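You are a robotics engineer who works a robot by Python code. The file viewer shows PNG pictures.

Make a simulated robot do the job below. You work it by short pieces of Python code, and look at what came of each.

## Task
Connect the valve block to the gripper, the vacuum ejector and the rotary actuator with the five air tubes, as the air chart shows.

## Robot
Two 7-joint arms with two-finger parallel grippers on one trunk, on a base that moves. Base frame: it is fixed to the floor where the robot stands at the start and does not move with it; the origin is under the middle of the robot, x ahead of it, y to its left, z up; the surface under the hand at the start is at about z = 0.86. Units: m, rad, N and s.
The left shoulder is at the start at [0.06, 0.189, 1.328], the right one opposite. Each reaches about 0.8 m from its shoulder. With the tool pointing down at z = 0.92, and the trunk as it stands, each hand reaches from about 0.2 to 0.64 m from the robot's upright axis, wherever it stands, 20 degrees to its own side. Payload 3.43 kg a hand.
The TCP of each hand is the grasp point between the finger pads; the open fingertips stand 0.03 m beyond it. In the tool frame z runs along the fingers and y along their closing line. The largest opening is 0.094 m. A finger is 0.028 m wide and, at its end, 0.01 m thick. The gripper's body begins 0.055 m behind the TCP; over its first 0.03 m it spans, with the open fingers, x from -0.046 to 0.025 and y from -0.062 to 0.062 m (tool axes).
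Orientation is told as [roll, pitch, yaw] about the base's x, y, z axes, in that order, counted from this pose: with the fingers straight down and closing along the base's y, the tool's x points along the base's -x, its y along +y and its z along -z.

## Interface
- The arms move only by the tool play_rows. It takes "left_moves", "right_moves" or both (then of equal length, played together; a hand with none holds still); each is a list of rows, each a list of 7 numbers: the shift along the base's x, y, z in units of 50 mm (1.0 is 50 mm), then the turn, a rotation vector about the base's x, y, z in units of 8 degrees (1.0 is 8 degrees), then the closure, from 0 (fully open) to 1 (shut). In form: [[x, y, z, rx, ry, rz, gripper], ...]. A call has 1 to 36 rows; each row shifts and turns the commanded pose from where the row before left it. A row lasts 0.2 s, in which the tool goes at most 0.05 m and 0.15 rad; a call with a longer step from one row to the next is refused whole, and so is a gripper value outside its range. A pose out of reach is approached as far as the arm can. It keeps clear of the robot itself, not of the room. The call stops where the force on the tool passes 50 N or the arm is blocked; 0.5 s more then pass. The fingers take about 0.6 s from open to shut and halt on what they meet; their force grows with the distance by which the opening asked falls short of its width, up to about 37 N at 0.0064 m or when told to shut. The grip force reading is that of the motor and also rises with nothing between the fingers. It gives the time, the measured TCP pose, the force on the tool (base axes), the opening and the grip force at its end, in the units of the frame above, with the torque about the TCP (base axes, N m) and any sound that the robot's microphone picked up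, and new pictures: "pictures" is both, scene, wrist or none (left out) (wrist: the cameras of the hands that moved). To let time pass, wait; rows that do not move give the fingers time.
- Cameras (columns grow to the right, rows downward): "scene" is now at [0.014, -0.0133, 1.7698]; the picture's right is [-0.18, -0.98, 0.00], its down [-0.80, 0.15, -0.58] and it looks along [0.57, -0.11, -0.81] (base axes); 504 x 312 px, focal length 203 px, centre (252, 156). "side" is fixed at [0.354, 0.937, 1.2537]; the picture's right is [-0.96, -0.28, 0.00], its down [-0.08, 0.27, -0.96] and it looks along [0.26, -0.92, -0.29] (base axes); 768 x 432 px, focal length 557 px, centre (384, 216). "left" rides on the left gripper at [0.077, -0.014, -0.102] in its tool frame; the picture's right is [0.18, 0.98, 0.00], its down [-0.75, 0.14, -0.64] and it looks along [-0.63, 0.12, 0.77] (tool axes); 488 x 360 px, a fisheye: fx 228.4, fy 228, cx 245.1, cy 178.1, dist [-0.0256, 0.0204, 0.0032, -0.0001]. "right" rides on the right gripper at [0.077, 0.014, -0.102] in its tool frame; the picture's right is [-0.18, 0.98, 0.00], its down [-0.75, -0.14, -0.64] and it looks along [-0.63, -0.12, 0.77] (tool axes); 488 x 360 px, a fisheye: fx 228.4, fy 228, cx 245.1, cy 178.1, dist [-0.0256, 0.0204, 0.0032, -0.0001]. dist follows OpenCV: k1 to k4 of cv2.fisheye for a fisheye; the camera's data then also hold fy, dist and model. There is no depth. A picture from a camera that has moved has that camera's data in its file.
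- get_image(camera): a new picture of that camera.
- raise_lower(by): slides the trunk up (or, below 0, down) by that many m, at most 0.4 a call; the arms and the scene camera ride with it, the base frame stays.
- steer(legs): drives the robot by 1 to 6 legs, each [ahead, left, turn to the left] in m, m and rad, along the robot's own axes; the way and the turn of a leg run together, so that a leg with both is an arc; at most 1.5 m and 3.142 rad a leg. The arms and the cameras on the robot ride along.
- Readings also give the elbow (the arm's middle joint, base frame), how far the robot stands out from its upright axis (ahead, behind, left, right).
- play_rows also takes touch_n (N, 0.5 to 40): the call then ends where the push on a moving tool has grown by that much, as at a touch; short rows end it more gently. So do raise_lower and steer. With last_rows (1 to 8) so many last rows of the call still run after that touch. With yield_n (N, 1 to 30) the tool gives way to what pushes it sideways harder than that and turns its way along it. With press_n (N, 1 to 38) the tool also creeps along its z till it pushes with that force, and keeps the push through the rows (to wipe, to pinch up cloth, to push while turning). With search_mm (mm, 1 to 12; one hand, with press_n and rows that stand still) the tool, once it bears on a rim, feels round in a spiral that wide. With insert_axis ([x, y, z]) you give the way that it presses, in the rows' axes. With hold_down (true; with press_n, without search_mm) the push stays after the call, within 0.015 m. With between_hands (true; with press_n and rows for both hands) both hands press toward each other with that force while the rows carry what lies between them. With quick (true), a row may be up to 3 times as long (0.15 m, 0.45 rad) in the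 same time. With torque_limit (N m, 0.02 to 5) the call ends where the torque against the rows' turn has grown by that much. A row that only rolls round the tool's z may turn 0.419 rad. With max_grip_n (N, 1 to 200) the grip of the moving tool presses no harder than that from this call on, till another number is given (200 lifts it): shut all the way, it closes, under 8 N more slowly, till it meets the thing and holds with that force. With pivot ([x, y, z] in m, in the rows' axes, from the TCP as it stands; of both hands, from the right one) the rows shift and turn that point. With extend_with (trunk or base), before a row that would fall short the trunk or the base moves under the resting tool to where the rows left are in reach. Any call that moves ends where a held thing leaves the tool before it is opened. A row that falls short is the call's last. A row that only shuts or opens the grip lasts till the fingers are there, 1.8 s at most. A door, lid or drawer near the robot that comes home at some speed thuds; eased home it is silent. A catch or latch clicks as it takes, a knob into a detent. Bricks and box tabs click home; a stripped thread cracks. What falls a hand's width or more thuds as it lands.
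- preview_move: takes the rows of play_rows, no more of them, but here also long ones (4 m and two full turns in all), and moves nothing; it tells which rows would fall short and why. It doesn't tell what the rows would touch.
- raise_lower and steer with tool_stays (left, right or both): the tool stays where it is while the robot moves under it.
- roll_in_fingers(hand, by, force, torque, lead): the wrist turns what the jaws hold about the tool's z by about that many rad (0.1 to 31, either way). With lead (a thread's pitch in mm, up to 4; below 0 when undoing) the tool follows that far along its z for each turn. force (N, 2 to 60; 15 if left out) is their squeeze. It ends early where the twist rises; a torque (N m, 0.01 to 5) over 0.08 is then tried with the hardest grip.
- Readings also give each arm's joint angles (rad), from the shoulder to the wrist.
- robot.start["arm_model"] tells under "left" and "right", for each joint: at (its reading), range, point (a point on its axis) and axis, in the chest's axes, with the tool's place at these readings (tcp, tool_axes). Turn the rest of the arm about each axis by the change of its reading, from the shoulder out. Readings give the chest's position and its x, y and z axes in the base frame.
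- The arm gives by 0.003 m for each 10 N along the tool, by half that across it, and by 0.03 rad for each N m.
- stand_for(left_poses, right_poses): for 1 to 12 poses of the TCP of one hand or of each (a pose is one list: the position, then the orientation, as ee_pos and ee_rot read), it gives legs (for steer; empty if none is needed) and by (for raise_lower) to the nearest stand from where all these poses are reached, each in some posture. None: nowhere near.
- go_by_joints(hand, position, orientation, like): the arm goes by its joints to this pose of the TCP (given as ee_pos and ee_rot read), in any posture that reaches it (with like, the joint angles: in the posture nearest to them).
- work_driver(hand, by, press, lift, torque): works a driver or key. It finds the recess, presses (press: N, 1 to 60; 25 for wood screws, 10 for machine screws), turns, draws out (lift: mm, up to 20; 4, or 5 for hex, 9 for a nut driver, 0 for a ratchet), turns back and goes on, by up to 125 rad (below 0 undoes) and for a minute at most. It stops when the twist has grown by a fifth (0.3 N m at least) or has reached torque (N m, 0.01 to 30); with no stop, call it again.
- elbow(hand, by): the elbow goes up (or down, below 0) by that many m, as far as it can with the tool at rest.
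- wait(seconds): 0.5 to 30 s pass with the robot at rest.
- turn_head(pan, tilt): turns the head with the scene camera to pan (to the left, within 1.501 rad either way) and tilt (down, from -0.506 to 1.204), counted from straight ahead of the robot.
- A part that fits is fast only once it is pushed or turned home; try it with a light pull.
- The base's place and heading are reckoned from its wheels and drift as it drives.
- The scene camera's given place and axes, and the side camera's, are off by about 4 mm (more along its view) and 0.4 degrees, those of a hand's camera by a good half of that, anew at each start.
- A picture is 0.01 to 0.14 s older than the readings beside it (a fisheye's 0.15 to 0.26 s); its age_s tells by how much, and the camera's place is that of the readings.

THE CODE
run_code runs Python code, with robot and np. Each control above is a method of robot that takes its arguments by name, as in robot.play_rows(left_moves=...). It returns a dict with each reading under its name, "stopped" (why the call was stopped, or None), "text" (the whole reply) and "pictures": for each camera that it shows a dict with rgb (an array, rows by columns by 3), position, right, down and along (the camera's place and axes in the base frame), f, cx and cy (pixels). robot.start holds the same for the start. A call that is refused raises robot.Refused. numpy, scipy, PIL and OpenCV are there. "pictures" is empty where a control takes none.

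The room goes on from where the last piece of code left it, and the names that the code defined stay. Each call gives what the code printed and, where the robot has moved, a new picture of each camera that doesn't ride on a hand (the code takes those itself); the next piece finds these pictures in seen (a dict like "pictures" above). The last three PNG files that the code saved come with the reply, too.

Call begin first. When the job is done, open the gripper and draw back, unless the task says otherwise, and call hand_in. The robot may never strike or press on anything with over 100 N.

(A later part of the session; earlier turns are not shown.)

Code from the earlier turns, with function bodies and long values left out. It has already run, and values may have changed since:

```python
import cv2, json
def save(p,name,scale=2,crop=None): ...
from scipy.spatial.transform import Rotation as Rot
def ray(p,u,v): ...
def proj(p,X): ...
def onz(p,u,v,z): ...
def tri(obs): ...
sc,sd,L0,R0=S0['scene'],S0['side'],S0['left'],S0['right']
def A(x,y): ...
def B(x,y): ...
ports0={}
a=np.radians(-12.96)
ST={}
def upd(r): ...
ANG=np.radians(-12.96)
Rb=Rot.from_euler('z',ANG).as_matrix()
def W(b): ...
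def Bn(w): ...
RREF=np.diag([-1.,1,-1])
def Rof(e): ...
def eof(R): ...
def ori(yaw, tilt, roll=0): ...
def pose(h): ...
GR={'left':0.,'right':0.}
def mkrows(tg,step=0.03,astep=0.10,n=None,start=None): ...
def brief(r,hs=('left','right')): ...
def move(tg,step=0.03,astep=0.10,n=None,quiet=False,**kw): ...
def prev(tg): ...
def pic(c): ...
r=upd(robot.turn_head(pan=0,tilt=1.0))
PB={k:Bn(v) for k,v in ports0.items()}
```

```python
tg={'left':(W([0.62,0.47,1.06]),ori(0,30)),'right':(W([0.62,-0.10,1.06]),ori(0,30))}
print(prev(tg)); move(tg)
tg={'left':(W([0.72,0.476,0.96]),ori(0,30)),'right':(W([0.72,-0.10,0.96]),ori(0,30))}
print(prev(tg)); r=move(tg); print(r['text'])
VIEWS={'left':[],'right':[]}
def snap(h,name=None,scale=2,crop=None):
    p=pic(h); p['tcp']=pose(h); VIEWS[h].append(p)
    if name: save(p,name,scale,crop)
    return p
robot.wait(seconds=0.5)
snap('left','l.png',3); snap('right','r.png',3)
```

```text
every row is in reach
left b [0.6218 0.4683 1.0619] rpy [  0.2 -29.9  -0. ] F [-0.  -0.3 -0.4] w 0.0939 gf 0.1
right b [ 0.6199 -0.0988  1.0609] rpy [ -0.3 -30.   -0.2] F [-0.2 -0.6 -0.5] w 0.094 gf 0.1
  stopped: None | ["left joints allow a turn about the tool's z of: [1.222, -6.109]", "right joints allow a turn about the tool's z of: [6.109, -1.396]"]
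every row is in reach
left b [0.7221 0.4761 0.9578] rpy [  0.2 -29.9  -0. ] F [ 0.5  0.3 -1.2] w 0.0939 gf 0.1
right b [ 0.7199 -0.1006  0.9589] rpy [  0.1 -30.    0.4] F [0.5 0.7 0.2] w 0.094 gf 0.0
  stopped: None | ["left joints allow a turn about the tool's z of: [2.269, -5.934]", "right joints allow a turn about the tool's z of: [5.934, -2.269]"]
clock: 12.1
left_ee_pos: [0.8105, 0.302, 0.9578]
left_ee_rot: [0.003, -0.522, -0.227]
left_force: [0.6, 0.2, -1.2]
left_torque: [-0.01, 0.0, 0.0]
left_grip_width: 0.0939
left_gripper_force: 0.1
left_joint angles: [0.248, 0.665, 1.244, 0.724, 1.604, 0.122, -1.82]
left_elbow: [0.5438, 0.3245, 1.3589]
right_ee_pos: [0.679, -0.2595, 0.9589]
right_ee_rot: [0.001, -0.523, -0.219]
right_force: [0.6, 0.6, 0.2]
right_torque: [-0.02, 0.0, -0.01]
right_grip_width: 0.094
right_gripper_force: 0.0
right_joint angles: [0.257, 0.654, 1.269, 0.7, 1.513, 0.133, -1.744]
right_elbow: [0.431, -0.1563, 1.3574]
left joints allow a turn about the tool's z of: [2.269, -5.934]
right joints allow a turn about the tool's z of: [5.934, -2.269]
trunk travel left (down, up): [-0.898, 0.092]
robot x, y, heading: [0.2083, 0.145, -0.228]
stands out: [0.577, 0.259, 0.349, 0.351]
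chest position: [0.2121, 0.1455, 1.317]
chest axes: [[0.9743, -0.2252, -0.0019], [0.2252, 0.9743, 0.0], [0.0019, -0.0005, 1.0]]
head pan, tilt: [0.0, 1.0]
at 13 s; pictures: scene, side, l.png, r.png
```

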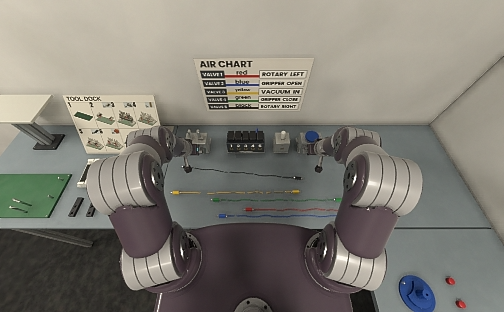

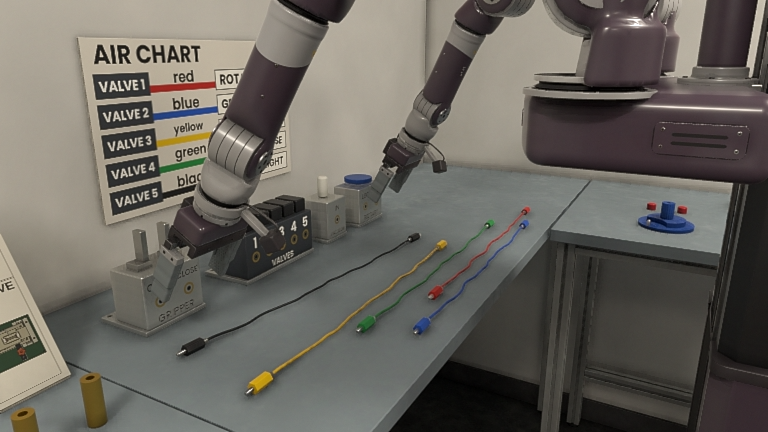

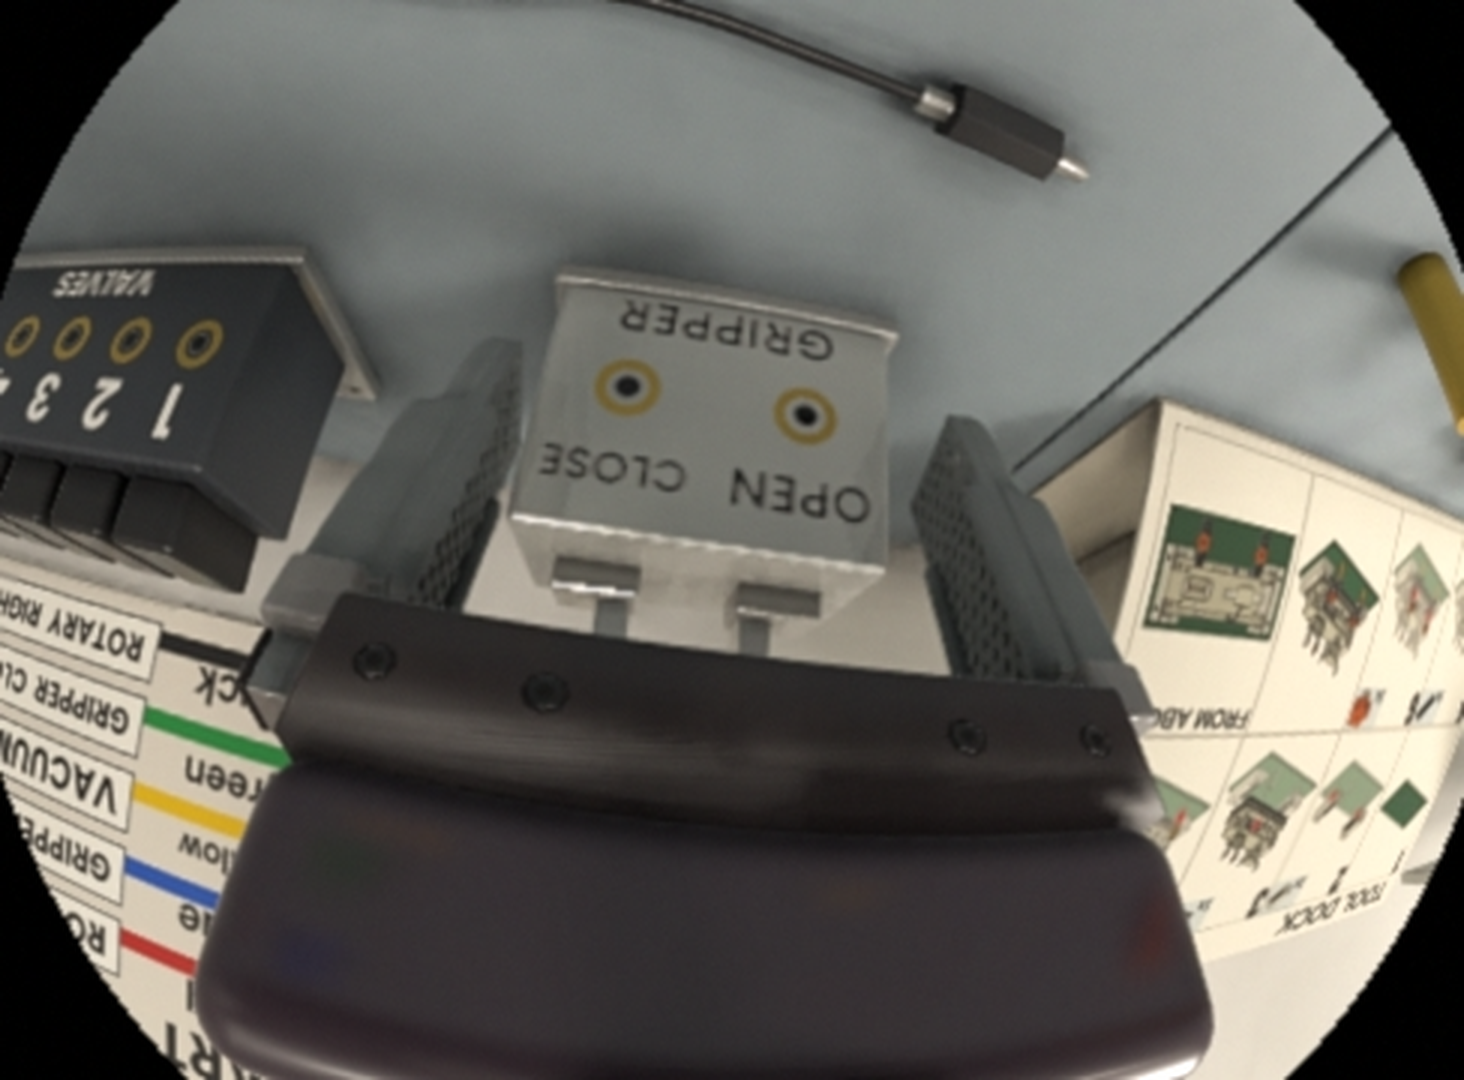

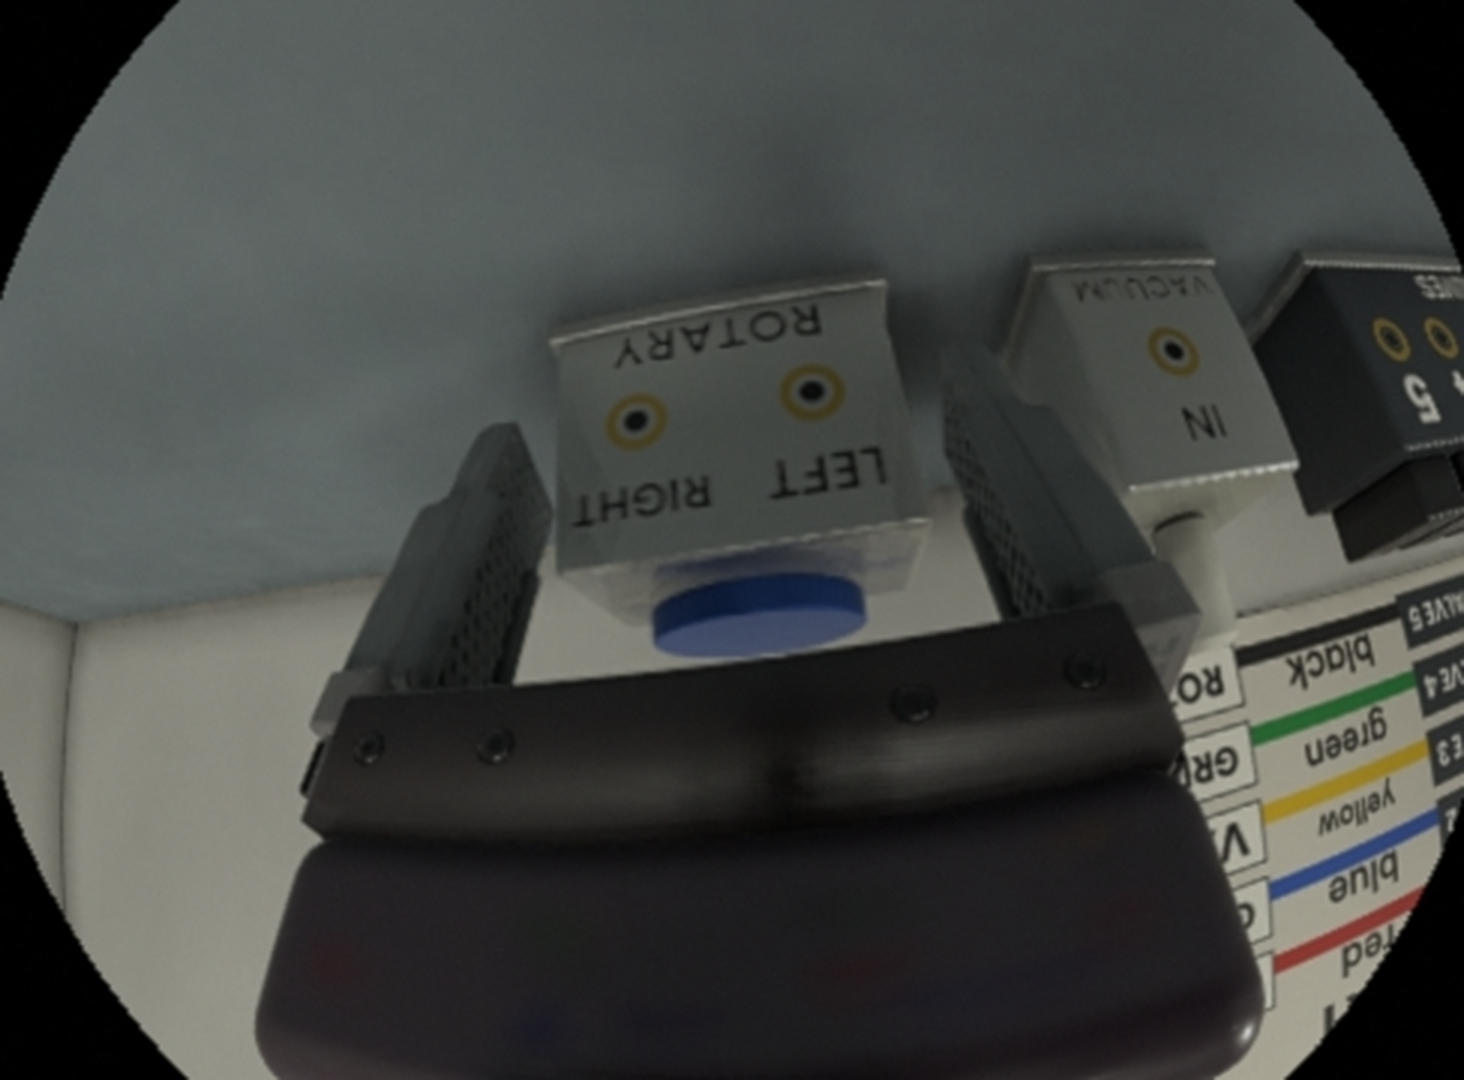

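```python
seq=[((0.70,0.46,0.97,0,12),(0.70,-0.07,0.97,0,12)),
((0.69,0.42,0.99,20,5),(0.69,-0.03,0.99,-20,5)),
((0.70,0.44,0.96,-20,15),(0.70,-0.05,0.96,20,15)),
((0.715,0.37,0.95,0,15),(0.715,0.03,0.95,0,15)),
((0.715,0.27,0.95,0,15),(0.70,-0.02,1.0,0,15)),
((0.715,0.19,0.95,0,15),(0.715,-0.11,0.95,0,15)),
((0.68,0.22,1.0,-15,5),(0.66,-0.09,0.97,15,22)),
((0.70,0.48,0.95,0,15),(0.715,0.15,0.95,0,15)),
((0.66,0.52,0.97,-15,22),(0.715,0.24,0.95,0,15)),
((0.715,0.49,0.95,0,15),(0.68,0.20,1.0,15,5)),
]
for l,rr in seq:
    tg={'left':(W(l[:3]),ori(*l[3:])),'right':(W(rr[:3]),ori(*rr[3:]))}
    t=prev(tg)
    if 'every row' not in t: print(l,rr,t); continue
    r=move(tg,quiet=True); r=upd(robot.wait(seconds=0.5)); brief(r)
    snap('left'); snap('right')
def mont(ims,name,cols=3,scale=1):
    ims=[i['rgb'] if isinstance(i,dict) else i for i in ims]
    while len(ims)%cols: ims.append(np.zeros_like(ims[0]))
    save(np.vstack([np.hstack(ims[i:i+cols]) for i in range(0,len(ims),cols)]),name,scale)
mont(VIEWS['left'],'l.png',4); mont(VIEWS['right'],'r.png',4)
```

```text
left b [0.6976 0.4581 0.971 ] rpy [  0.  -12.   -0.2] F [-0.2  0.7 -0.2] w 0.0939 gf 0.2
right b [ 0.6994 -0.07    0.9707] rpy [  0.4 -11.9  -0.3] F [ 0.4  0.8 -0.4] w 0.094 gf 0.1
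left b [0.689  0.4216 0.9896] rpy [-0.2 -5.2 20.3] F [-0.2 -0.2 -0.2] w 0.0939 gf 0.1
right b [ 0.6888 -0.031   0.9905] rpy [ -0.2  -5.2 -19.9] F [-0.4 -0.7 -0.6] w 0.094 gf 0.0
left b [0.7001 0.4403 0.958 ] rpy [ -0.1 -15.  -20.1] F [-0.1  0.3  0.4] w 0.0939 gf 0.0
right b [ 0.7005 -0.049   0.9602] rpy [ -0.5 -15.   20.1] F [ 0.8 -0.4 -0.4] w 0.094 gf 0.0
left b [0.7148 0.369  0.9504] rpy [ -0.8 -15.7  -0. ] F [-0.2 -0.   0.2] w 0.0939 gf 0.0
right b [0.7142 0.0287 0.9498] rpy [  1.1 -15.9  -0.2] F [-1.6 -0.4 -1. ] w 0.094 gf 0.0
(0.715, 0.27, 0.95, 0, 15) (0.7, -0.02, 1.0, 0, 15) left hand would fall short: row 1 (row 1: the arm can't take that pose from this posture; short by 0.013 m and 0.017 rad; another posture of the arm reaches the last pose; with extend_with the robot looks for a place from which the rows are in reach)
right hand would fall short: row 1 (row 1: the arm can't take that pose from this posture; short by 0.009 m and 0.017 rad; another posture of the arm reaches the last pose; with extend_with the robot looks for a place from which the rows are in reach)
(0.715, 0.19, 0.95, 0, 15) (0.715, -0.11, 0.95, 0, 15) left hand would fall short: row 1 (row 1: the arm can't take that pose from this posture; short by 0.023 m and 0.017 rad; another posture of the arm reaches the last pose; with extend_with the robot looks for a place from which the rows are in reach)
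right hand would fall short: row 1 (row 1: the arm can't take that pose from this posture; short by 0.017 m and 0.017 rad; another posture of the arm reaches the last pose; with extend_with the robot looks for a place from which the rows are in reach)
(0.68, 0.22, 1.0, -15, 5) (0.66, -0.09, 0.97, 15, 22) left hand would fall short: row 1 (row 1: the arm can't take that pose from this posture; short by 0.02 m and 0.052 rad; another posture of the arm reaches the last pose; with extend_with the robot looks for a place from which the rows are in reach)
(0.7, 0.48, 0.95, 0, 15) (0.715, 0.15, 0.95, 0, 15) left hand would fall short: row 1 (row 1: the arm can't take that pose from this posture; short by 0.014 m and 0.017 rad; another posture of the arm reaches the last pose; with extend_with the robot looks for a place from which the rows are in reach)
right hand would fall short: row 1, 2 (row 1: the arm can't take that pose from this posture; short by 0.016 m and 0.017 rad; another posture of the arm reaches the last pose; with extend_with the robot looks for a place from which the rows are in reach)
(0.66, 0.52, 0.97, -15, 22) (0.715, 0.24, 0.95, 0, 15) right hand would fall short: row 1, 2 (row 1: the arm can't take that pose from this posture; short by 0.027 m and 0.017 rad; another posture of the arm reaches the last pose; with extend_with the robot looks for a place from which the rows are in reach)
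(0.715, 0.49, 0.95, 0, 15) (0.68, 0.2, 1.0, 15, 5) left hand would fall short: row 1 (row 1: the arm can't take that pose from this posture; short by 0.015 m and 0.017 rad; another posture of the arm reaches the last pose; with extend_with the robot looks for a place from which the rows are in reach)
right hand would fall short: row 1, 2 (row 1: the arm can't take that pose from this posture; short by 0.023 m and 0.052 rad; another posture of the arm reaches the last pose; with extend_with the robot looks for a place from which the rows are in reach)
at 22 s; pictures: scene, side, l.png, r.png
```

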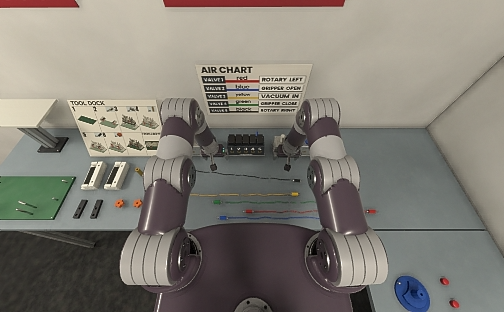

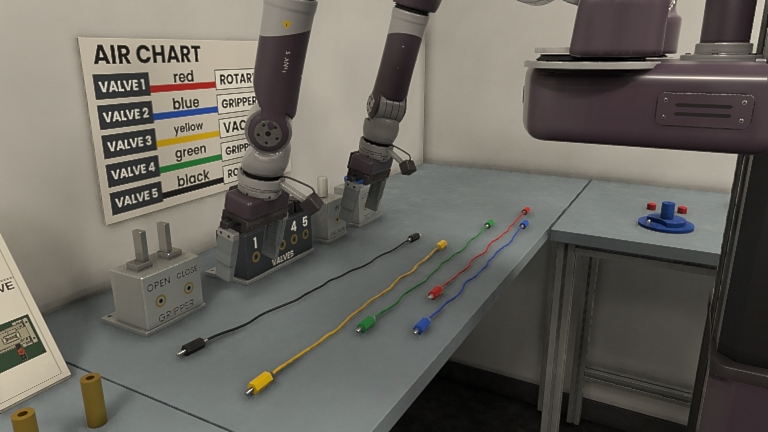

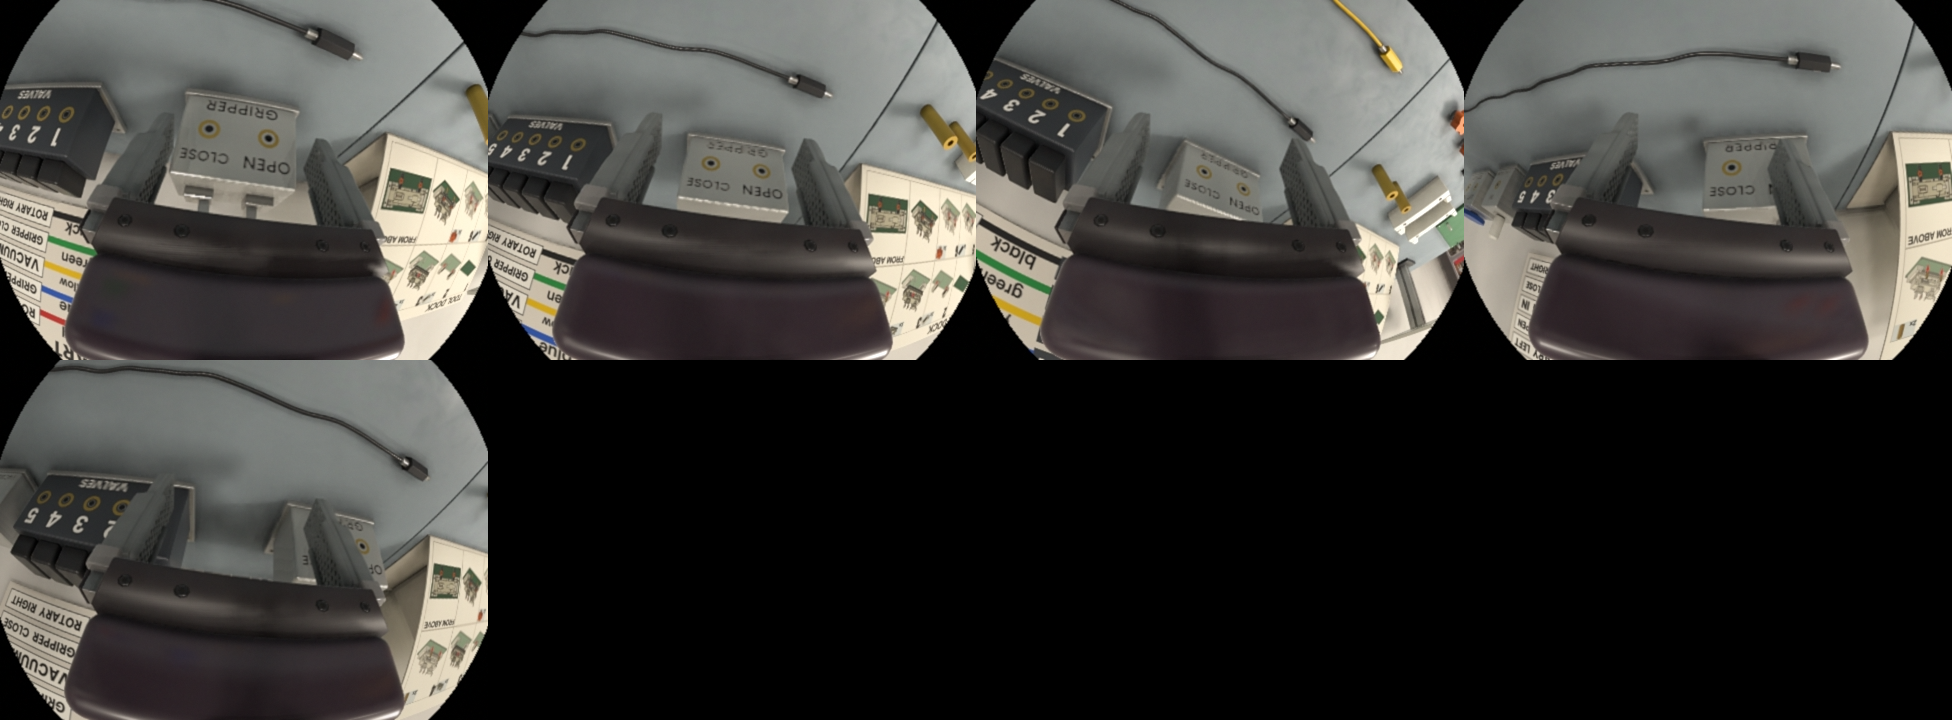

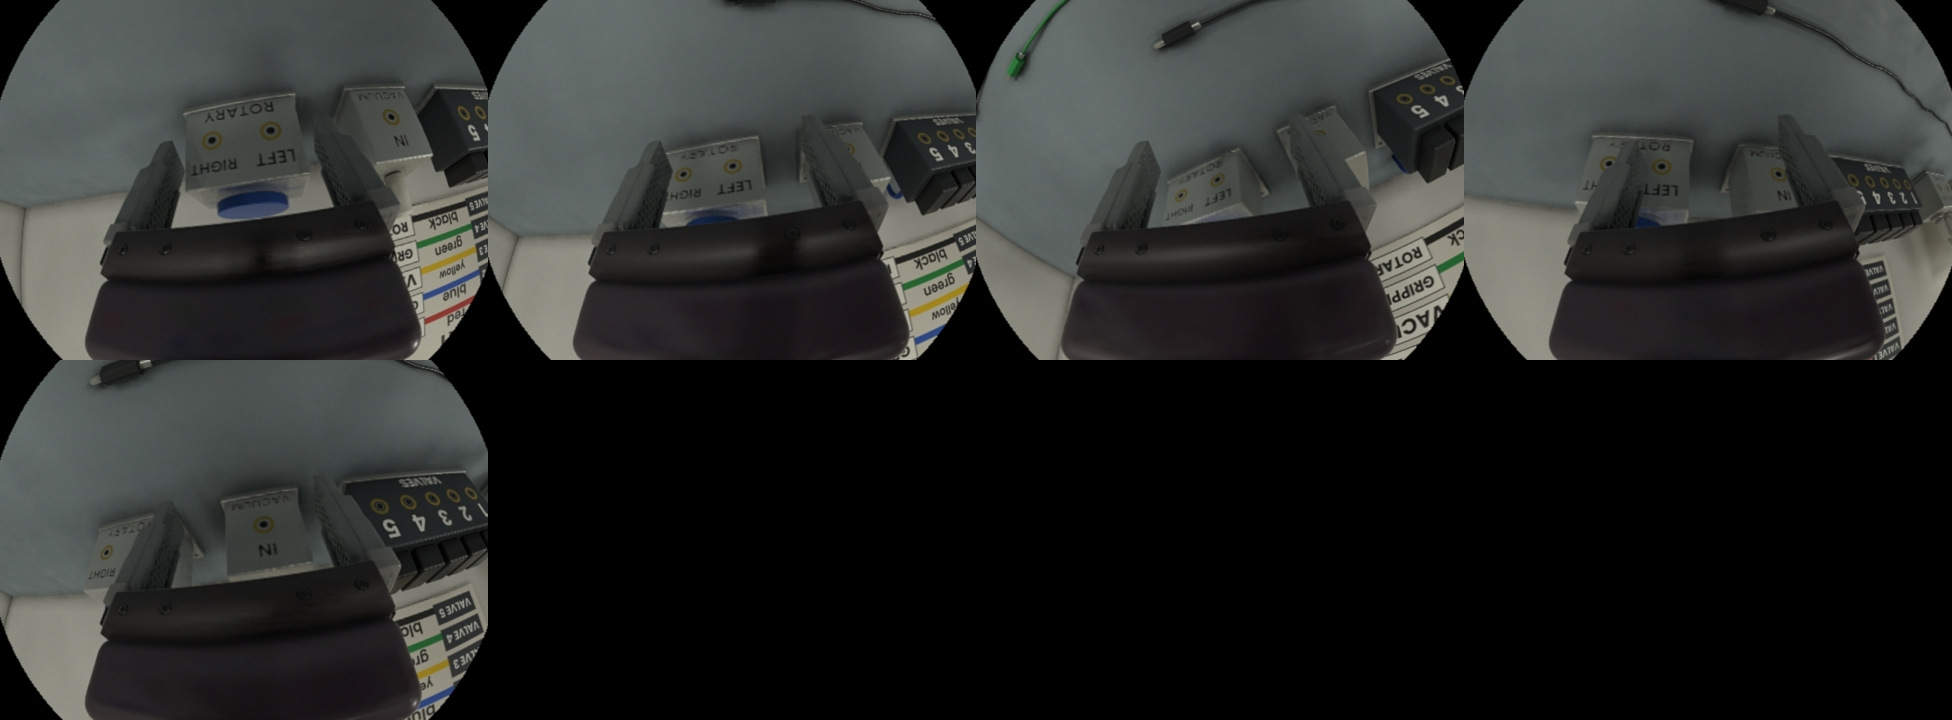

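```python
r=upd(robot.wait(seconds=0.5)); print(r['text']); print(list(r.keys()))
AM=robot.start['arm_model']
def fk(h,q,full=False):
    m=AM[h]; R=np.eye(3); t=np.zeros(3); pts=[]
    for i in range(7):
        p=np.array(m['point'][i]); ax=np.array(m['axis'][i]); ax/=np.linalg.norm(ax)
        pts.append(R@p+t)
        Ri=Rot.from_rotvec(ax*(q[i]-m['at'][i])).as_matrix()
        t=R@(p-Ri@p)+t; R=R@Ri
    P=R@np.array(m['tcp'])+t; RR=R@np.array(m['tool_axes']).T
    return (P,RR,pts) if full else (P,RR)
def chest(): return np.array(ST['chest position']),np.array(ST['chest axes']).T
for h in('left','right'):
    P,R=fk(h,ST[h+'_joint angles']); c,C=chest(); print(C@P+c,eof(C@R),ST[h+'_ee_pos'],ST[h+'_ee_rot'])
```

```text
clock: 22.8
left_ee_pos: [0.7794, 0.1993, 0.9504]
left_ee_rot: [-0.014, -0.274, -0.227]
left_force: [-0.5, -0.3, -0.8]
left_mean force: [-0.08, 0.26, -0.24]
left_torque: [0.03, 0.02, -0.02]
left_grip_width: 0.0939
left_gripper_force: 0.0
left_joint angles: [-0.014, 1.386, -0.19, 1.658, 0.675, 0.016, -0.663]
left_elbow: [0.6172, 0.2397, 1.3963]
right_ee_pos: [0.7023, -0.1325, 0.9496]
right_ee_rot: [0.019, -0.278, -0.229]
right_force: [-0.4, -0.2, 0.5]
right_mean force: [0.28, 0.07, -0.12]
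right_torque: [0.02, -0.02, 0.02]
right_grip_width: 0.094
right_gripper_force: 0.2
right_joint angles: [-0.059, 1.398, -0.202, 1.663, 0.803, 0.002, -0.745]
right_elbow: [0.5359, -0.1058, 1.3988]
trunk travel left (down, up): [-0.916, 0.074]
robot x, y, heading: [0.2083, 0.145, -0.228]
stands out: [0.573, 0.259, 0.261, 0.262]
chest position: [0.2121, 0.144, 1.3431]
chest axes: [[0.9743, -0.2252, -0.0027], [0.2252, 0.9743, -0.0001], [0.0026, -0.0005, 1.0]]
head pan, tilt: [0.0, 1.0]
['stopped', 'text', 'clock', 'left_ee_pos', 'left_ee_rot', 'left_force', 'left_mean force', 'left_torque', 'left_grip_width', 'left_gripper_force', 'left_joint angles', 'left_elbow', 'right_ee_pos', 'right_ee_rot', 'right_force', 'right_mean force', 'right_torque', 'right_grip_width', 'right_gripper_force', 'right_joint angles', 'right_elbow', 'trunk travel left (down, up)', 'robot x, y, heading', 'stands out', 'chest position', 'chest axes', 'head pan, tilt', 'pictures']
[0.7787 0.1977 0.9508] [-0.0134 -0.2733 -0.2287] [0.7794, 0.1993, 0.9504] [-0.014, -0.274, -0.227]
[ 0.7016 -0.1335  0.9487] [ 0.0182 -0.2789 -0.2285] [0.7023, -0.1325, 0.9496] [0.019, -0.278, -0.229]
at 23 s; pictures: scene, side
```

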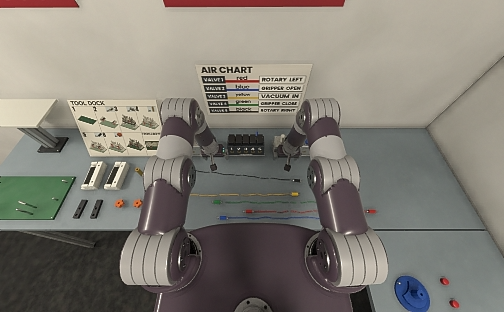

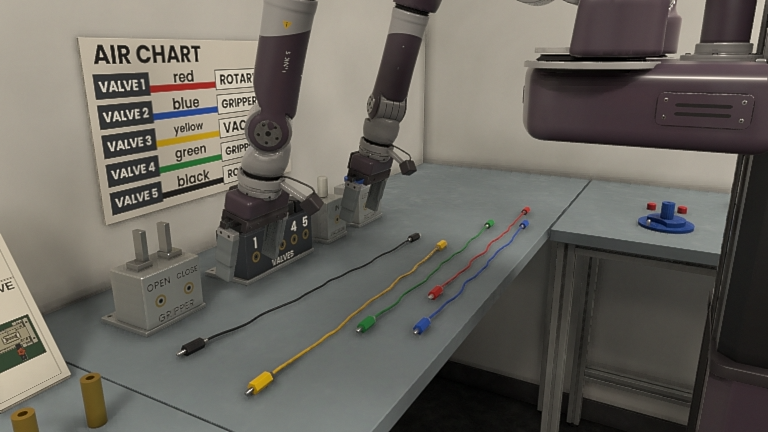

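```python
def jq():
    print('  q',ST['left_joint angles'],ST['right_joint angles'],'chest z',ST['chest position'][2])
tg={'left':(W([0.68,0.38,1.05]),ori(0,5)),'right':(W([0.68,0.0,1.05]),ori(0,5))}
r=move(tg,step=0.015); jq()
r=move(tg); jq()
r=upd(robot.raise_lower(by=-0.09,tool_stays='both')); brief(r); jq()
```

```text
left b [0.7144 0.3697 0.9507] rpy [ -0.7 -15.5  -0.3] F [0.2 0.4 0. ] w 0.0939 gf 0.0
right b [0.7141 0.0284 0.9496] rpy [  1.1 -15.9  -0.2] F [ 0.1 -0.1  0.3] w 0.094 gf 0.1
  stopped: None | ["left hand out of reach, approached as far as the arm can: row 1 (row 1: the arm can't take that pose from this posture; short by 0.014 m and 0.035 rad)", "right hand out of reach, approached as far as the arm can: row 1 (row 1: the arm can't take that pose from this posture; short by 0.014 m and 0.052 rad)", "left joints allow a turn about the tool's z of: [2.967, -4.363]", "right joints allow a turn about the tool's z of: [5.76, -5.934]"]
  q [-0.012, 1.386, -0.19, 1.662, 0.672, 0.016, -0.661] [-0.059, 1.396, -0.202, 1.663, 0.803, 0.002, -0.745] chest z 1.3431
left b [0.6774 0.3808 1.0507] rpy [-0.1 -5.2  0.2] F [ 0.6  0.6 -0.5] w 0.0939 gf 0.2
right b [0.6792 0.0005 1.0496] rpy [ 0.1 -5.2  0. ] F [-0.4 -0.1  0.4] w 0.094 gf 0.0
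  stopped: None | ["left joints allow a turn about the tool's z of: [2.967, -2.967]", "right joints allow a turn about the tool's z of: [2.967, -2.967]"]
  q [0.007, 1.084, -0.148, 1.806, -0.002, 0.309, 0.002] [-0.002, 1.223, -0.421, 1.93, 0.009, 0.314, -0.009] chest z 1.3508
left b [0.6771 0.382  1.0527] rpy [-0.1 -5.2  0.2] F [ 0.2  1.  -0.1] w 0.0939 gf 0.1
right b [0.6791 0.0006 1.05  ] rpy [ 0.1 -5.2  0. ] F [0.3 0.6 0.4] w 0.094 gf 0.1
  q [0.007, 0.887, -0.208, 1.89, -0.002, 0.48, 0.0] [-0.002, 1.014, -0.447, 1.991, 0.005, 0.489, -0.007] chest z 1.2645
at 28 s; pictures: scene, side
```

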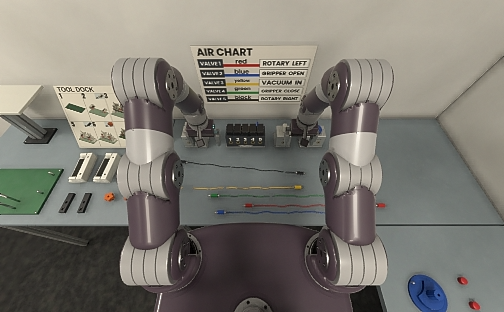

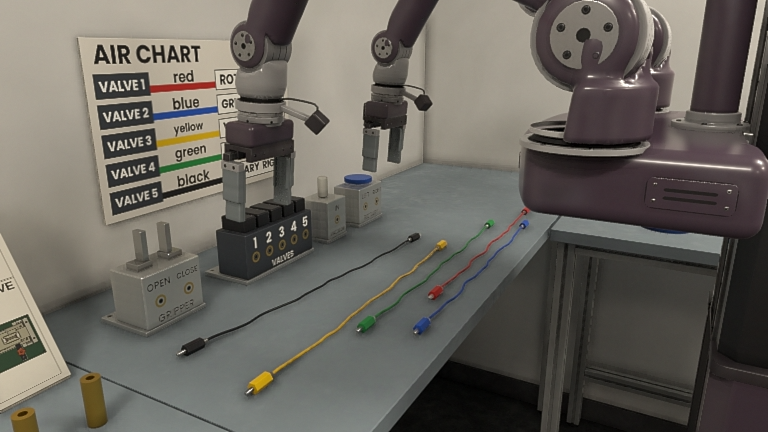

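```python
for h in('left','right'):
    r=upd(robot.elbow(hand=h,by=-0.05)); brief(r,[h]); jq(); print(r[h+'_elbow'])
seq=[((0.715,0.27,0.95,0,12),(0.70,-0.02,1.0,0,12)),
((0.715,0.19,0.95,0,12),(0.715,-0.11,0.95,0,12)),
((0.68,0.22,1.0,-15,5),(0.66,-0.09,0.97,15,18)),
((0.70,0.48,0.95,0,12),(0.715,0.15,0.95,0,12)),
((0.66,0.52,0.97,-15,18),(0.715,0.24,0.95,0,12)),
((0.715,0.49,0.95,0,12),(0.68,0.20,1.0,15,5)),
]
for l,rr in seq:
    tg={'left':(W(l[:3]),ori(*l[3:])),'right':(W(rr[:3]),ori(*rr[3:]))}
    t=prev(tg)
    if 'every row' not in t: print(l,rr,t); break
    r=move(tg,quiet=True); r=upd(robot.wait(seconds=0.5)); brief(r); jq()
    snap('left'); snap('right')
mont(VIEWS['left'][5:],'l.png',3); mont(VIEWS['right'][5:],'r.png',3)
```

```text
left b [0.677  0.3814 1.0511] rpy [-0.1 -5.2  0.2] F [ 0.4  0.9 -0.7] w 0.0939 gf 0.1
  q [0.007, 0.283, 0.995, 1.056, 0.0, 0.717, 0.0] [-0.002, 0.878, -0.222, 1.887, 0.005, 0.506, -0.005] chest z 1.2539
[0.51, 0.2701, 1.4208]
right b [0.6795 0.0005 1.0494] rpy [ 0.1 -5.2  0. ] F [ 0.5 -1.3 -0.2] w 0.094 gf 0.1
  q [0.007, 0.286, 0.913, 1.129, 0.0, 0.723, 0.0] [-0.002, 0.977, -0.48, 2.0, 0.005, 0.552, -0.005] chest z 1.239
[0.4556, -0.1055, 1.4516]
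left b [0.7169 0.2681 0.949 ] rpy [  0.2 -11.9   0.3] F [ 0.4 -0.8  0.4] w 0.0939 gf 0.0
right b [ 0.7021 -0.019   1.    ] rpy [ -0.1 -11.7   0.1] F [ 0.  -0.5  0.1] w 0.094 gf 0.2
  q [-0.243, 0.667, 0.906, 0.883, -0.115, 0.489, 0.344] [0.044, 1.094, -0.419, 1.967, 0.026, 0.291, -0.07] chest z 1.2478
left b [0.715  0.19   0.9505] rpy [  0.2 -11.8  -0.2] F [-0.5 -0.5 -0.5] w 0.0939 gf 0.1
right b [ 0.7156 -0.1113  0.9517] rpy [  0.2 -12.1   0.1] F [-0.8  0.2 -0.6] w 0.094 gf 0.2
  q [-0.401, 0.785, 0.827, 0.787, -0.159, 0.557, 0.525] [0.246, 1.269, -0.382, 1.772, 0.195, 0.283, -0.431] chest z 1.2568
left b [0.6774 0.221  0.9993] rpy [ -0.3  -5.3 -15.1] F [ 0.5  0.4 -0.5] w 0.0939 gf 0.0
right b [ 0.6598 -0.0897  0.9707] rpy [ -0.1 -18.   14.7] F [-0.7  0.3 -0.3] w 0.094 gf 0.1
  q [-0.335, 0.55, 0.871, 0.983, 0.002, 0.642, 0.07] [0.276, 1.176, -0.485, 2.178, 1.602, 0.155, -2.112] chest z 1.2568
left b [0.7018 0.4792 0.9516] rpy [  0.1 -11.8   0. ] F [-0.1  0.7 -0.1] w 0.0939 gf 0.2
right b [0.7133 0.1514 0.9492] rpy [ -0.3 -12.    0.2] F [-0.4 -0.1 -0.3] w 0.094 gf 0.0
  q [0.232, 0.625, 0.948, 0.944, 0.11, 0.421, -0.326] [-0.335, 1.236, -0.258, 1.655, -0.236, 0.316, 0.548] chest z 1.2572
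left b [0.6597 0.5207 0.9673] rpy [  0.  -18.2 -14.9] F [-0.5 -0.1  0.7] w 0.0939 gf 0.1
right b [0.716  0.2394 0.9497] rpy [  0.1 -11.9   0.1] F [ 0.5  0.2 -0.2] w 0.094 gf 0.0
  q [0.412, 0.38, 1.206, 0.956, 0.531, 0.394, -1.145] [-0.496, 1.326, -0.278, 1.44, -0.211, 0.473, 0.672] chest z 1.2594
left b [0.7153 0.4913 0.9521] rpy [ -0.2 -11.9   0.1] F [-0.6 -0.6 -0.2] w 0.0939 gf 0.0
right b [0.6786 0.1994 1.0004] rpy [ 0.1 -5.3 14.9] F [-0.   0.2  0.4] w 0.094 gf 0.1
  q [0.253, 0.7, 0.862, 0.916, 0.119, 0.464, -0.349] [-0.428, 1.11, -0.255, 1.674, -0.028, 0.518, 0.188] chest z 1.2587
at 47 s; pictures: scene, side, l.png, r.png
```

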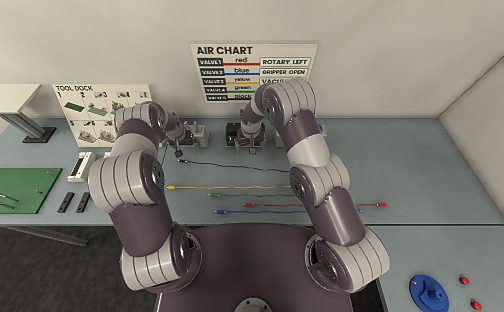

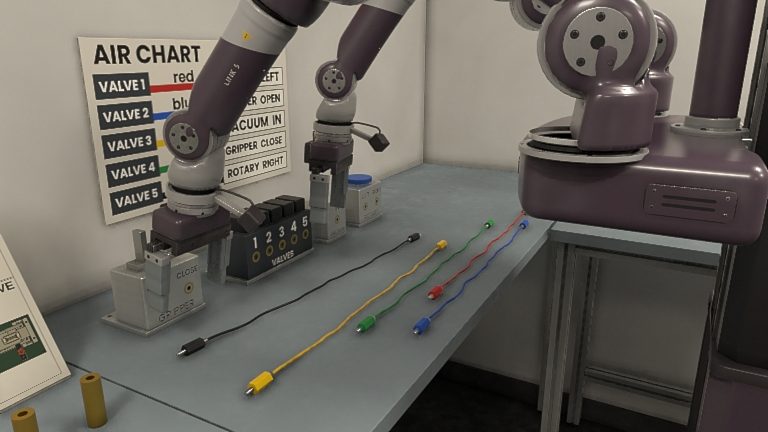

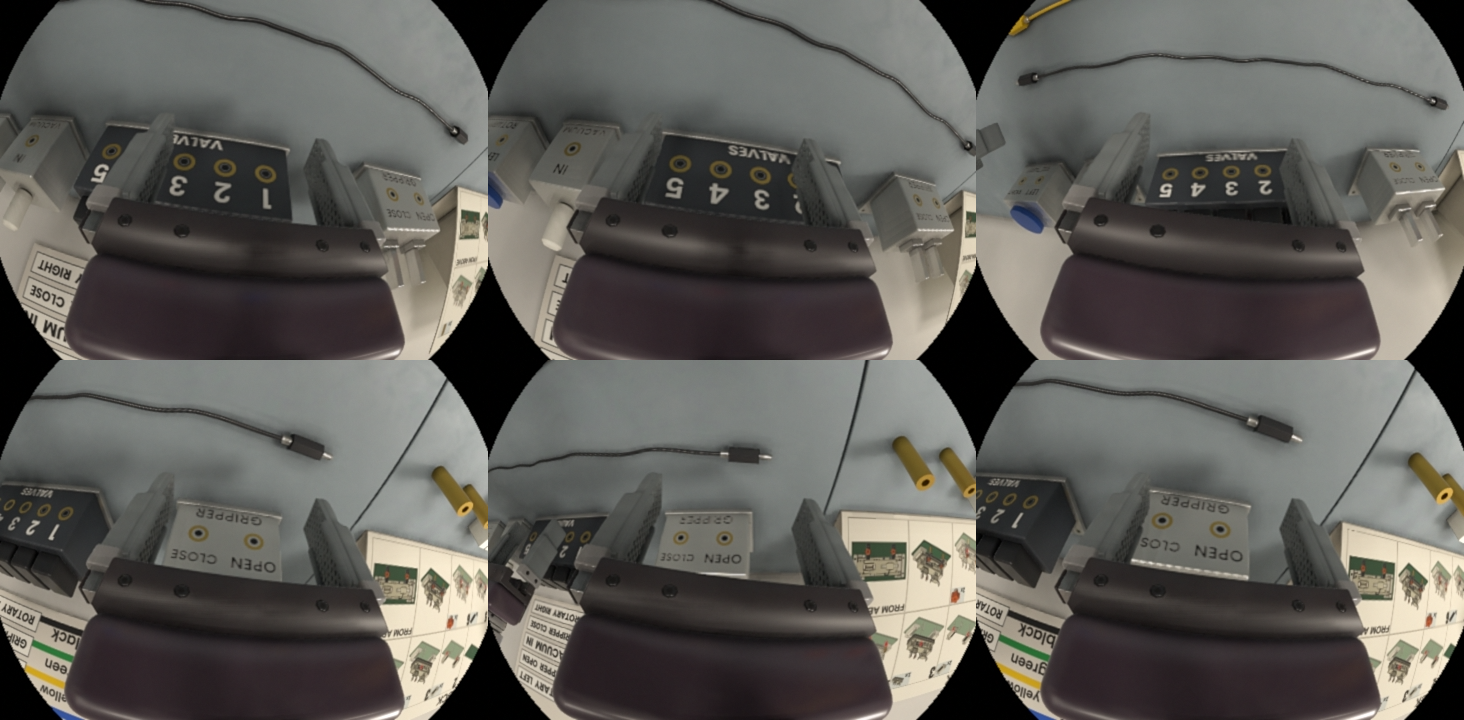

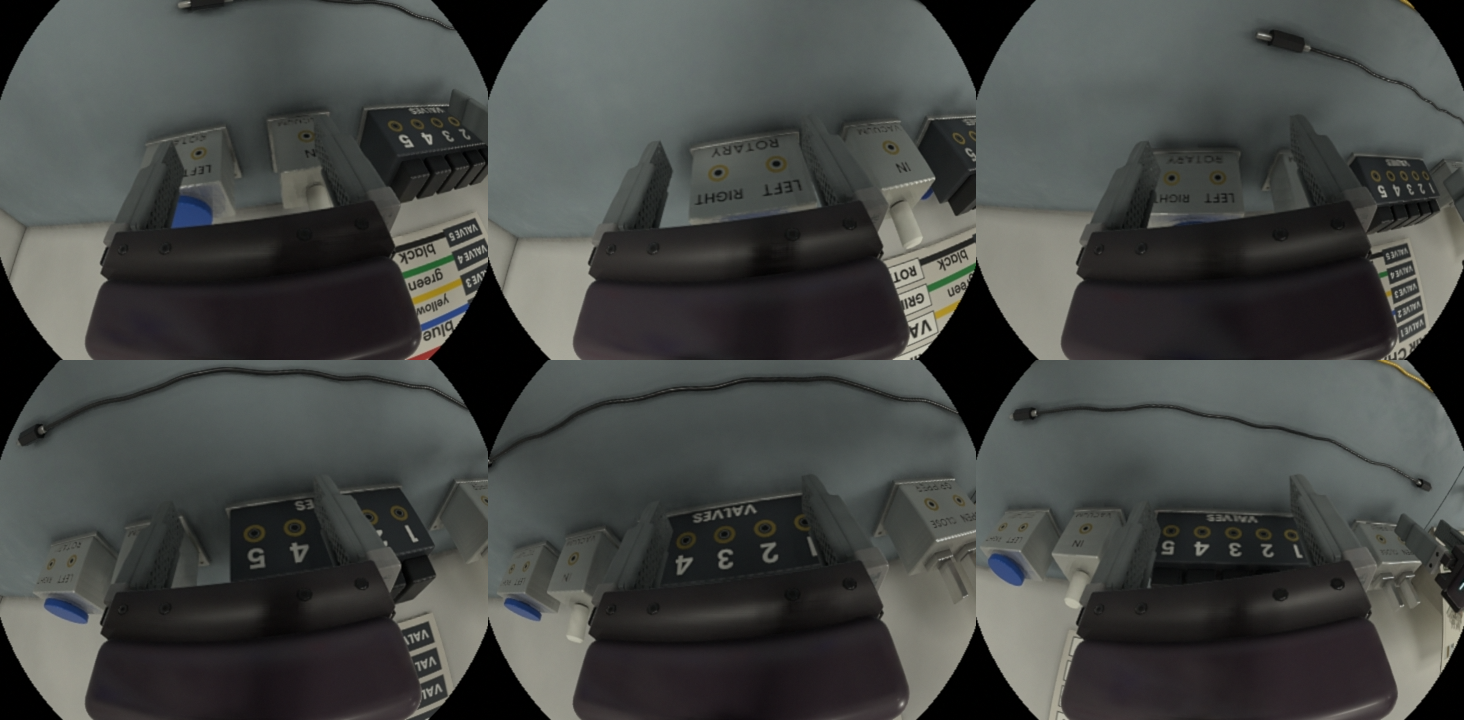

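```python
def projN(p,X):
    d=np.asarray(X,float)-np.array(p['position']); x,y,z=d@np.array(p['right']),d@np.array(p['down']),d@np.array(p['along'])
    if p.get('model')=='fisheye':
        r=np.maximum(np.hypot(x,y),1e-12); t=np.arctan2(r,z); k=p['dist']; td=t*(1+k[0]*t**2+k[1]*t**4+k[2]*t**6+k[3]*t**8)
        return np.stack([p['cx']+p['f']*td*x/r,p['cy']+p['fy']*td*y/r],-1)
    return np.stack([p['cx']+p['f']*x/z,p['cy']+p['f']*y/z],-1)
def rect(p,c,ex,ey,nx,ny,res):
    gx,gy=np.meshgrid((np.arange(nx)-(nx-1)/2)*res,(np.arange(ny)-(ny-1)/2)*res)
    X=np.array(c)+gx[...,None]*np.array(ex)+gy[...,None]*np.array(ey)
    uv=projN(p,X).astype(np.float32)
    return cv2.remap(p['rgb'],uv[...,0],uv[...,1],cv2.INTER_CUBIC)
EU,EV,EZ=W([1,0,0]),W([0,1,0]),np.array([0,0,1.])
g=(np.arange(101)-50)*0.25; rr_=np.hypot(*np.meshgrid(g,g))
TPL=cv2.GaussianBlur(((rr_>6.3)&(rr_<9.5)).astype(np.float32),(0,0),4)
def ring(p,Xb,rng=12):
    n=101+2*4*rng
    im=rect(p,W(Xb),-EV,-EZ,n,n,0.00025).astype(np.float32)
    y=(im[...,0]+im[...,1])/2-im[...,2]
    m=cv2.matchTemplate(y,TPL,cv2.TM_CCOEFF_NORMED); _,s,_,(i,j)=cv2.minMaxLoc(m)
    Xn=np.array(Xb)+np.array([0,-(i-4*rng),-(j-4*rng)])*0.00025
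    return Xn,s,im.astype(np.uint8)
OBS=[];ims=[]
for h in VIEWS:
    for i,p in enumerate(VIEWS[h]):
        for k,X in PB.items():
            d=W(X)-p['position']; uv=proj(p,W(X))
            if np.linalg.norm(d)>0.27 or not(15<uv[0]<473): continue
            Xn,s,im=ring(p,X)
            if s>0.7:
                OBS.append((h,i,k,proj(p,W(Xn)),s)); ims.append(im); print(h,i,k,np.round((Xn-X)*1000,1),round(s,2))
mont(ims,'a.png',12,0.7)
```

```text
left 0 open [ 0.  -0.5 -3.8] 0.98
left 0 close [ 0.  -1.  -3.5] 0.99
left 0 v1 [ 0.  -4.7 -3.8] 0.94
left 1 open [ 0.  -2.2 -4.8] 0.96
left 1 close [ 0.  -2.7 -4.5] 0.97
left 2 open [ 0.   0.5 -6.2] 0.91
left 2 close [ 0.   0.  -5.5] 0.93
left 2 v1 [ 0.  -3.2 -5.8] 0.93
left 2 v2 [ 0.  -4.  -6.8] 0.92
left 3 close [ 0.  -2.  -4.5] 0.97
left 4 open [ 0.   2.2 -4.5] 0.84
left 4 v2 [ 0.  -3.5 -5.5] 0.77
left 4 v3 [ 0.  -4.5 -5.5] 0.94
left 4 v4 [ 0.  -5.5 -5.8] 0.92
left 5 v1 [ 0.  -1.7 -2.2] 0.97
left 5 v2 [ 0.  -2.2 -3.2] 0.97
left 5 v3 [ 0.  -3.5 -3.5] 0.97
left 5 v5 [ 0.  -5.3 -4.5] 0.96
left 6 v3 [ 0.  -0.5 -3.5] 0.97
left 6 v4 [ 0.  -1.  -3.8] 0.97
left 6 v5 [ 0.  -2.  -4.2] 0.97
left 6 vac [ 0.  -5.5 -6. ] 0.94
left 7 v2 [ 0.  -1.2 -6.2] 0.93
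left 7 v3 [ 0.  -2.8 -6.5] 0.93
left 7 v4 [ 0.  -3.5 -6.8] 0.92
left 8 open [ 0.  -1.5 -3.5] 0.98
left 8 close [ 0.  -1.7 -3.2] 0.98
left 9 open [ 0.  -4.2 -4.8] 0.96
left 10 open [ 0.  -2.2 -2.5] 0.98
left 10 close [ 0.  -2.2 -2.2] 0.98
right 0 vac [ 0.   2.  -4.8] 0.97
right 0 left [ 0. -1. -5.] 0.98
right 0 right [ 0. -4. -5.] 0.98
right 1 left [ 0.  -2.5 -7.2] 0.96
right 1 right [ 0.  -5.3 -7. ] 0.95
right 2 left [ 0.  -5.8 -9.8] 0.92
right 3 vac [ 0.   1.8 -4.8] 0.94
right 3 left [ 0. -1. -5.] 0.97
right 4 v4 [ 0.   2.  -6.8] 0.94
right 4 v5 [ 0.   0.8 -6.8] 0.95
right 4 vac [ 0.  -2.8 -6.2] 0.97
right 4 right [ 0.  -9.8 -6. ] 0.93
right 5 vac [ 0.  -2.3 -7. ] 0.94
right 5 left [ 0.  -5.  -7.2] 0.94
right 6 vac [ 0.   1.8 -6.5] 0.95
right 6 left [ 0.  -1.5 -6.8] 0.97
right 6 right [ 0.  -4.5 -6.2] 0.97
right 7 left [ 0.  -1.5 -4. ] 0.96
right 7 right [ 0.  -4.  -3.8] 0.96
right 8 v1 [ 0.   0.7 -4.8] 0.95
right 8 v4 [ 0.  -3.  -4.2] 0.97
right 8 v5 [ 0.  -3.8 -4.2] 0.97
right 9 v2 [ 0.  -1.7 -4. ] 0.97
right 9 v3 [ 0.  -3.3 -3.5] 0.97
right 9 v4 [ 0.  -4.3 -3.2] 0.97
right 10 v3 [ 0.  -1.8 -4.5] 0.93
right 10 v4 [ 0.  -2.3 -4.2] 0.93
right 10 v5 [ 0.  -3.  -4.2] 0.93
at 47 s; pictures: a.png
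```

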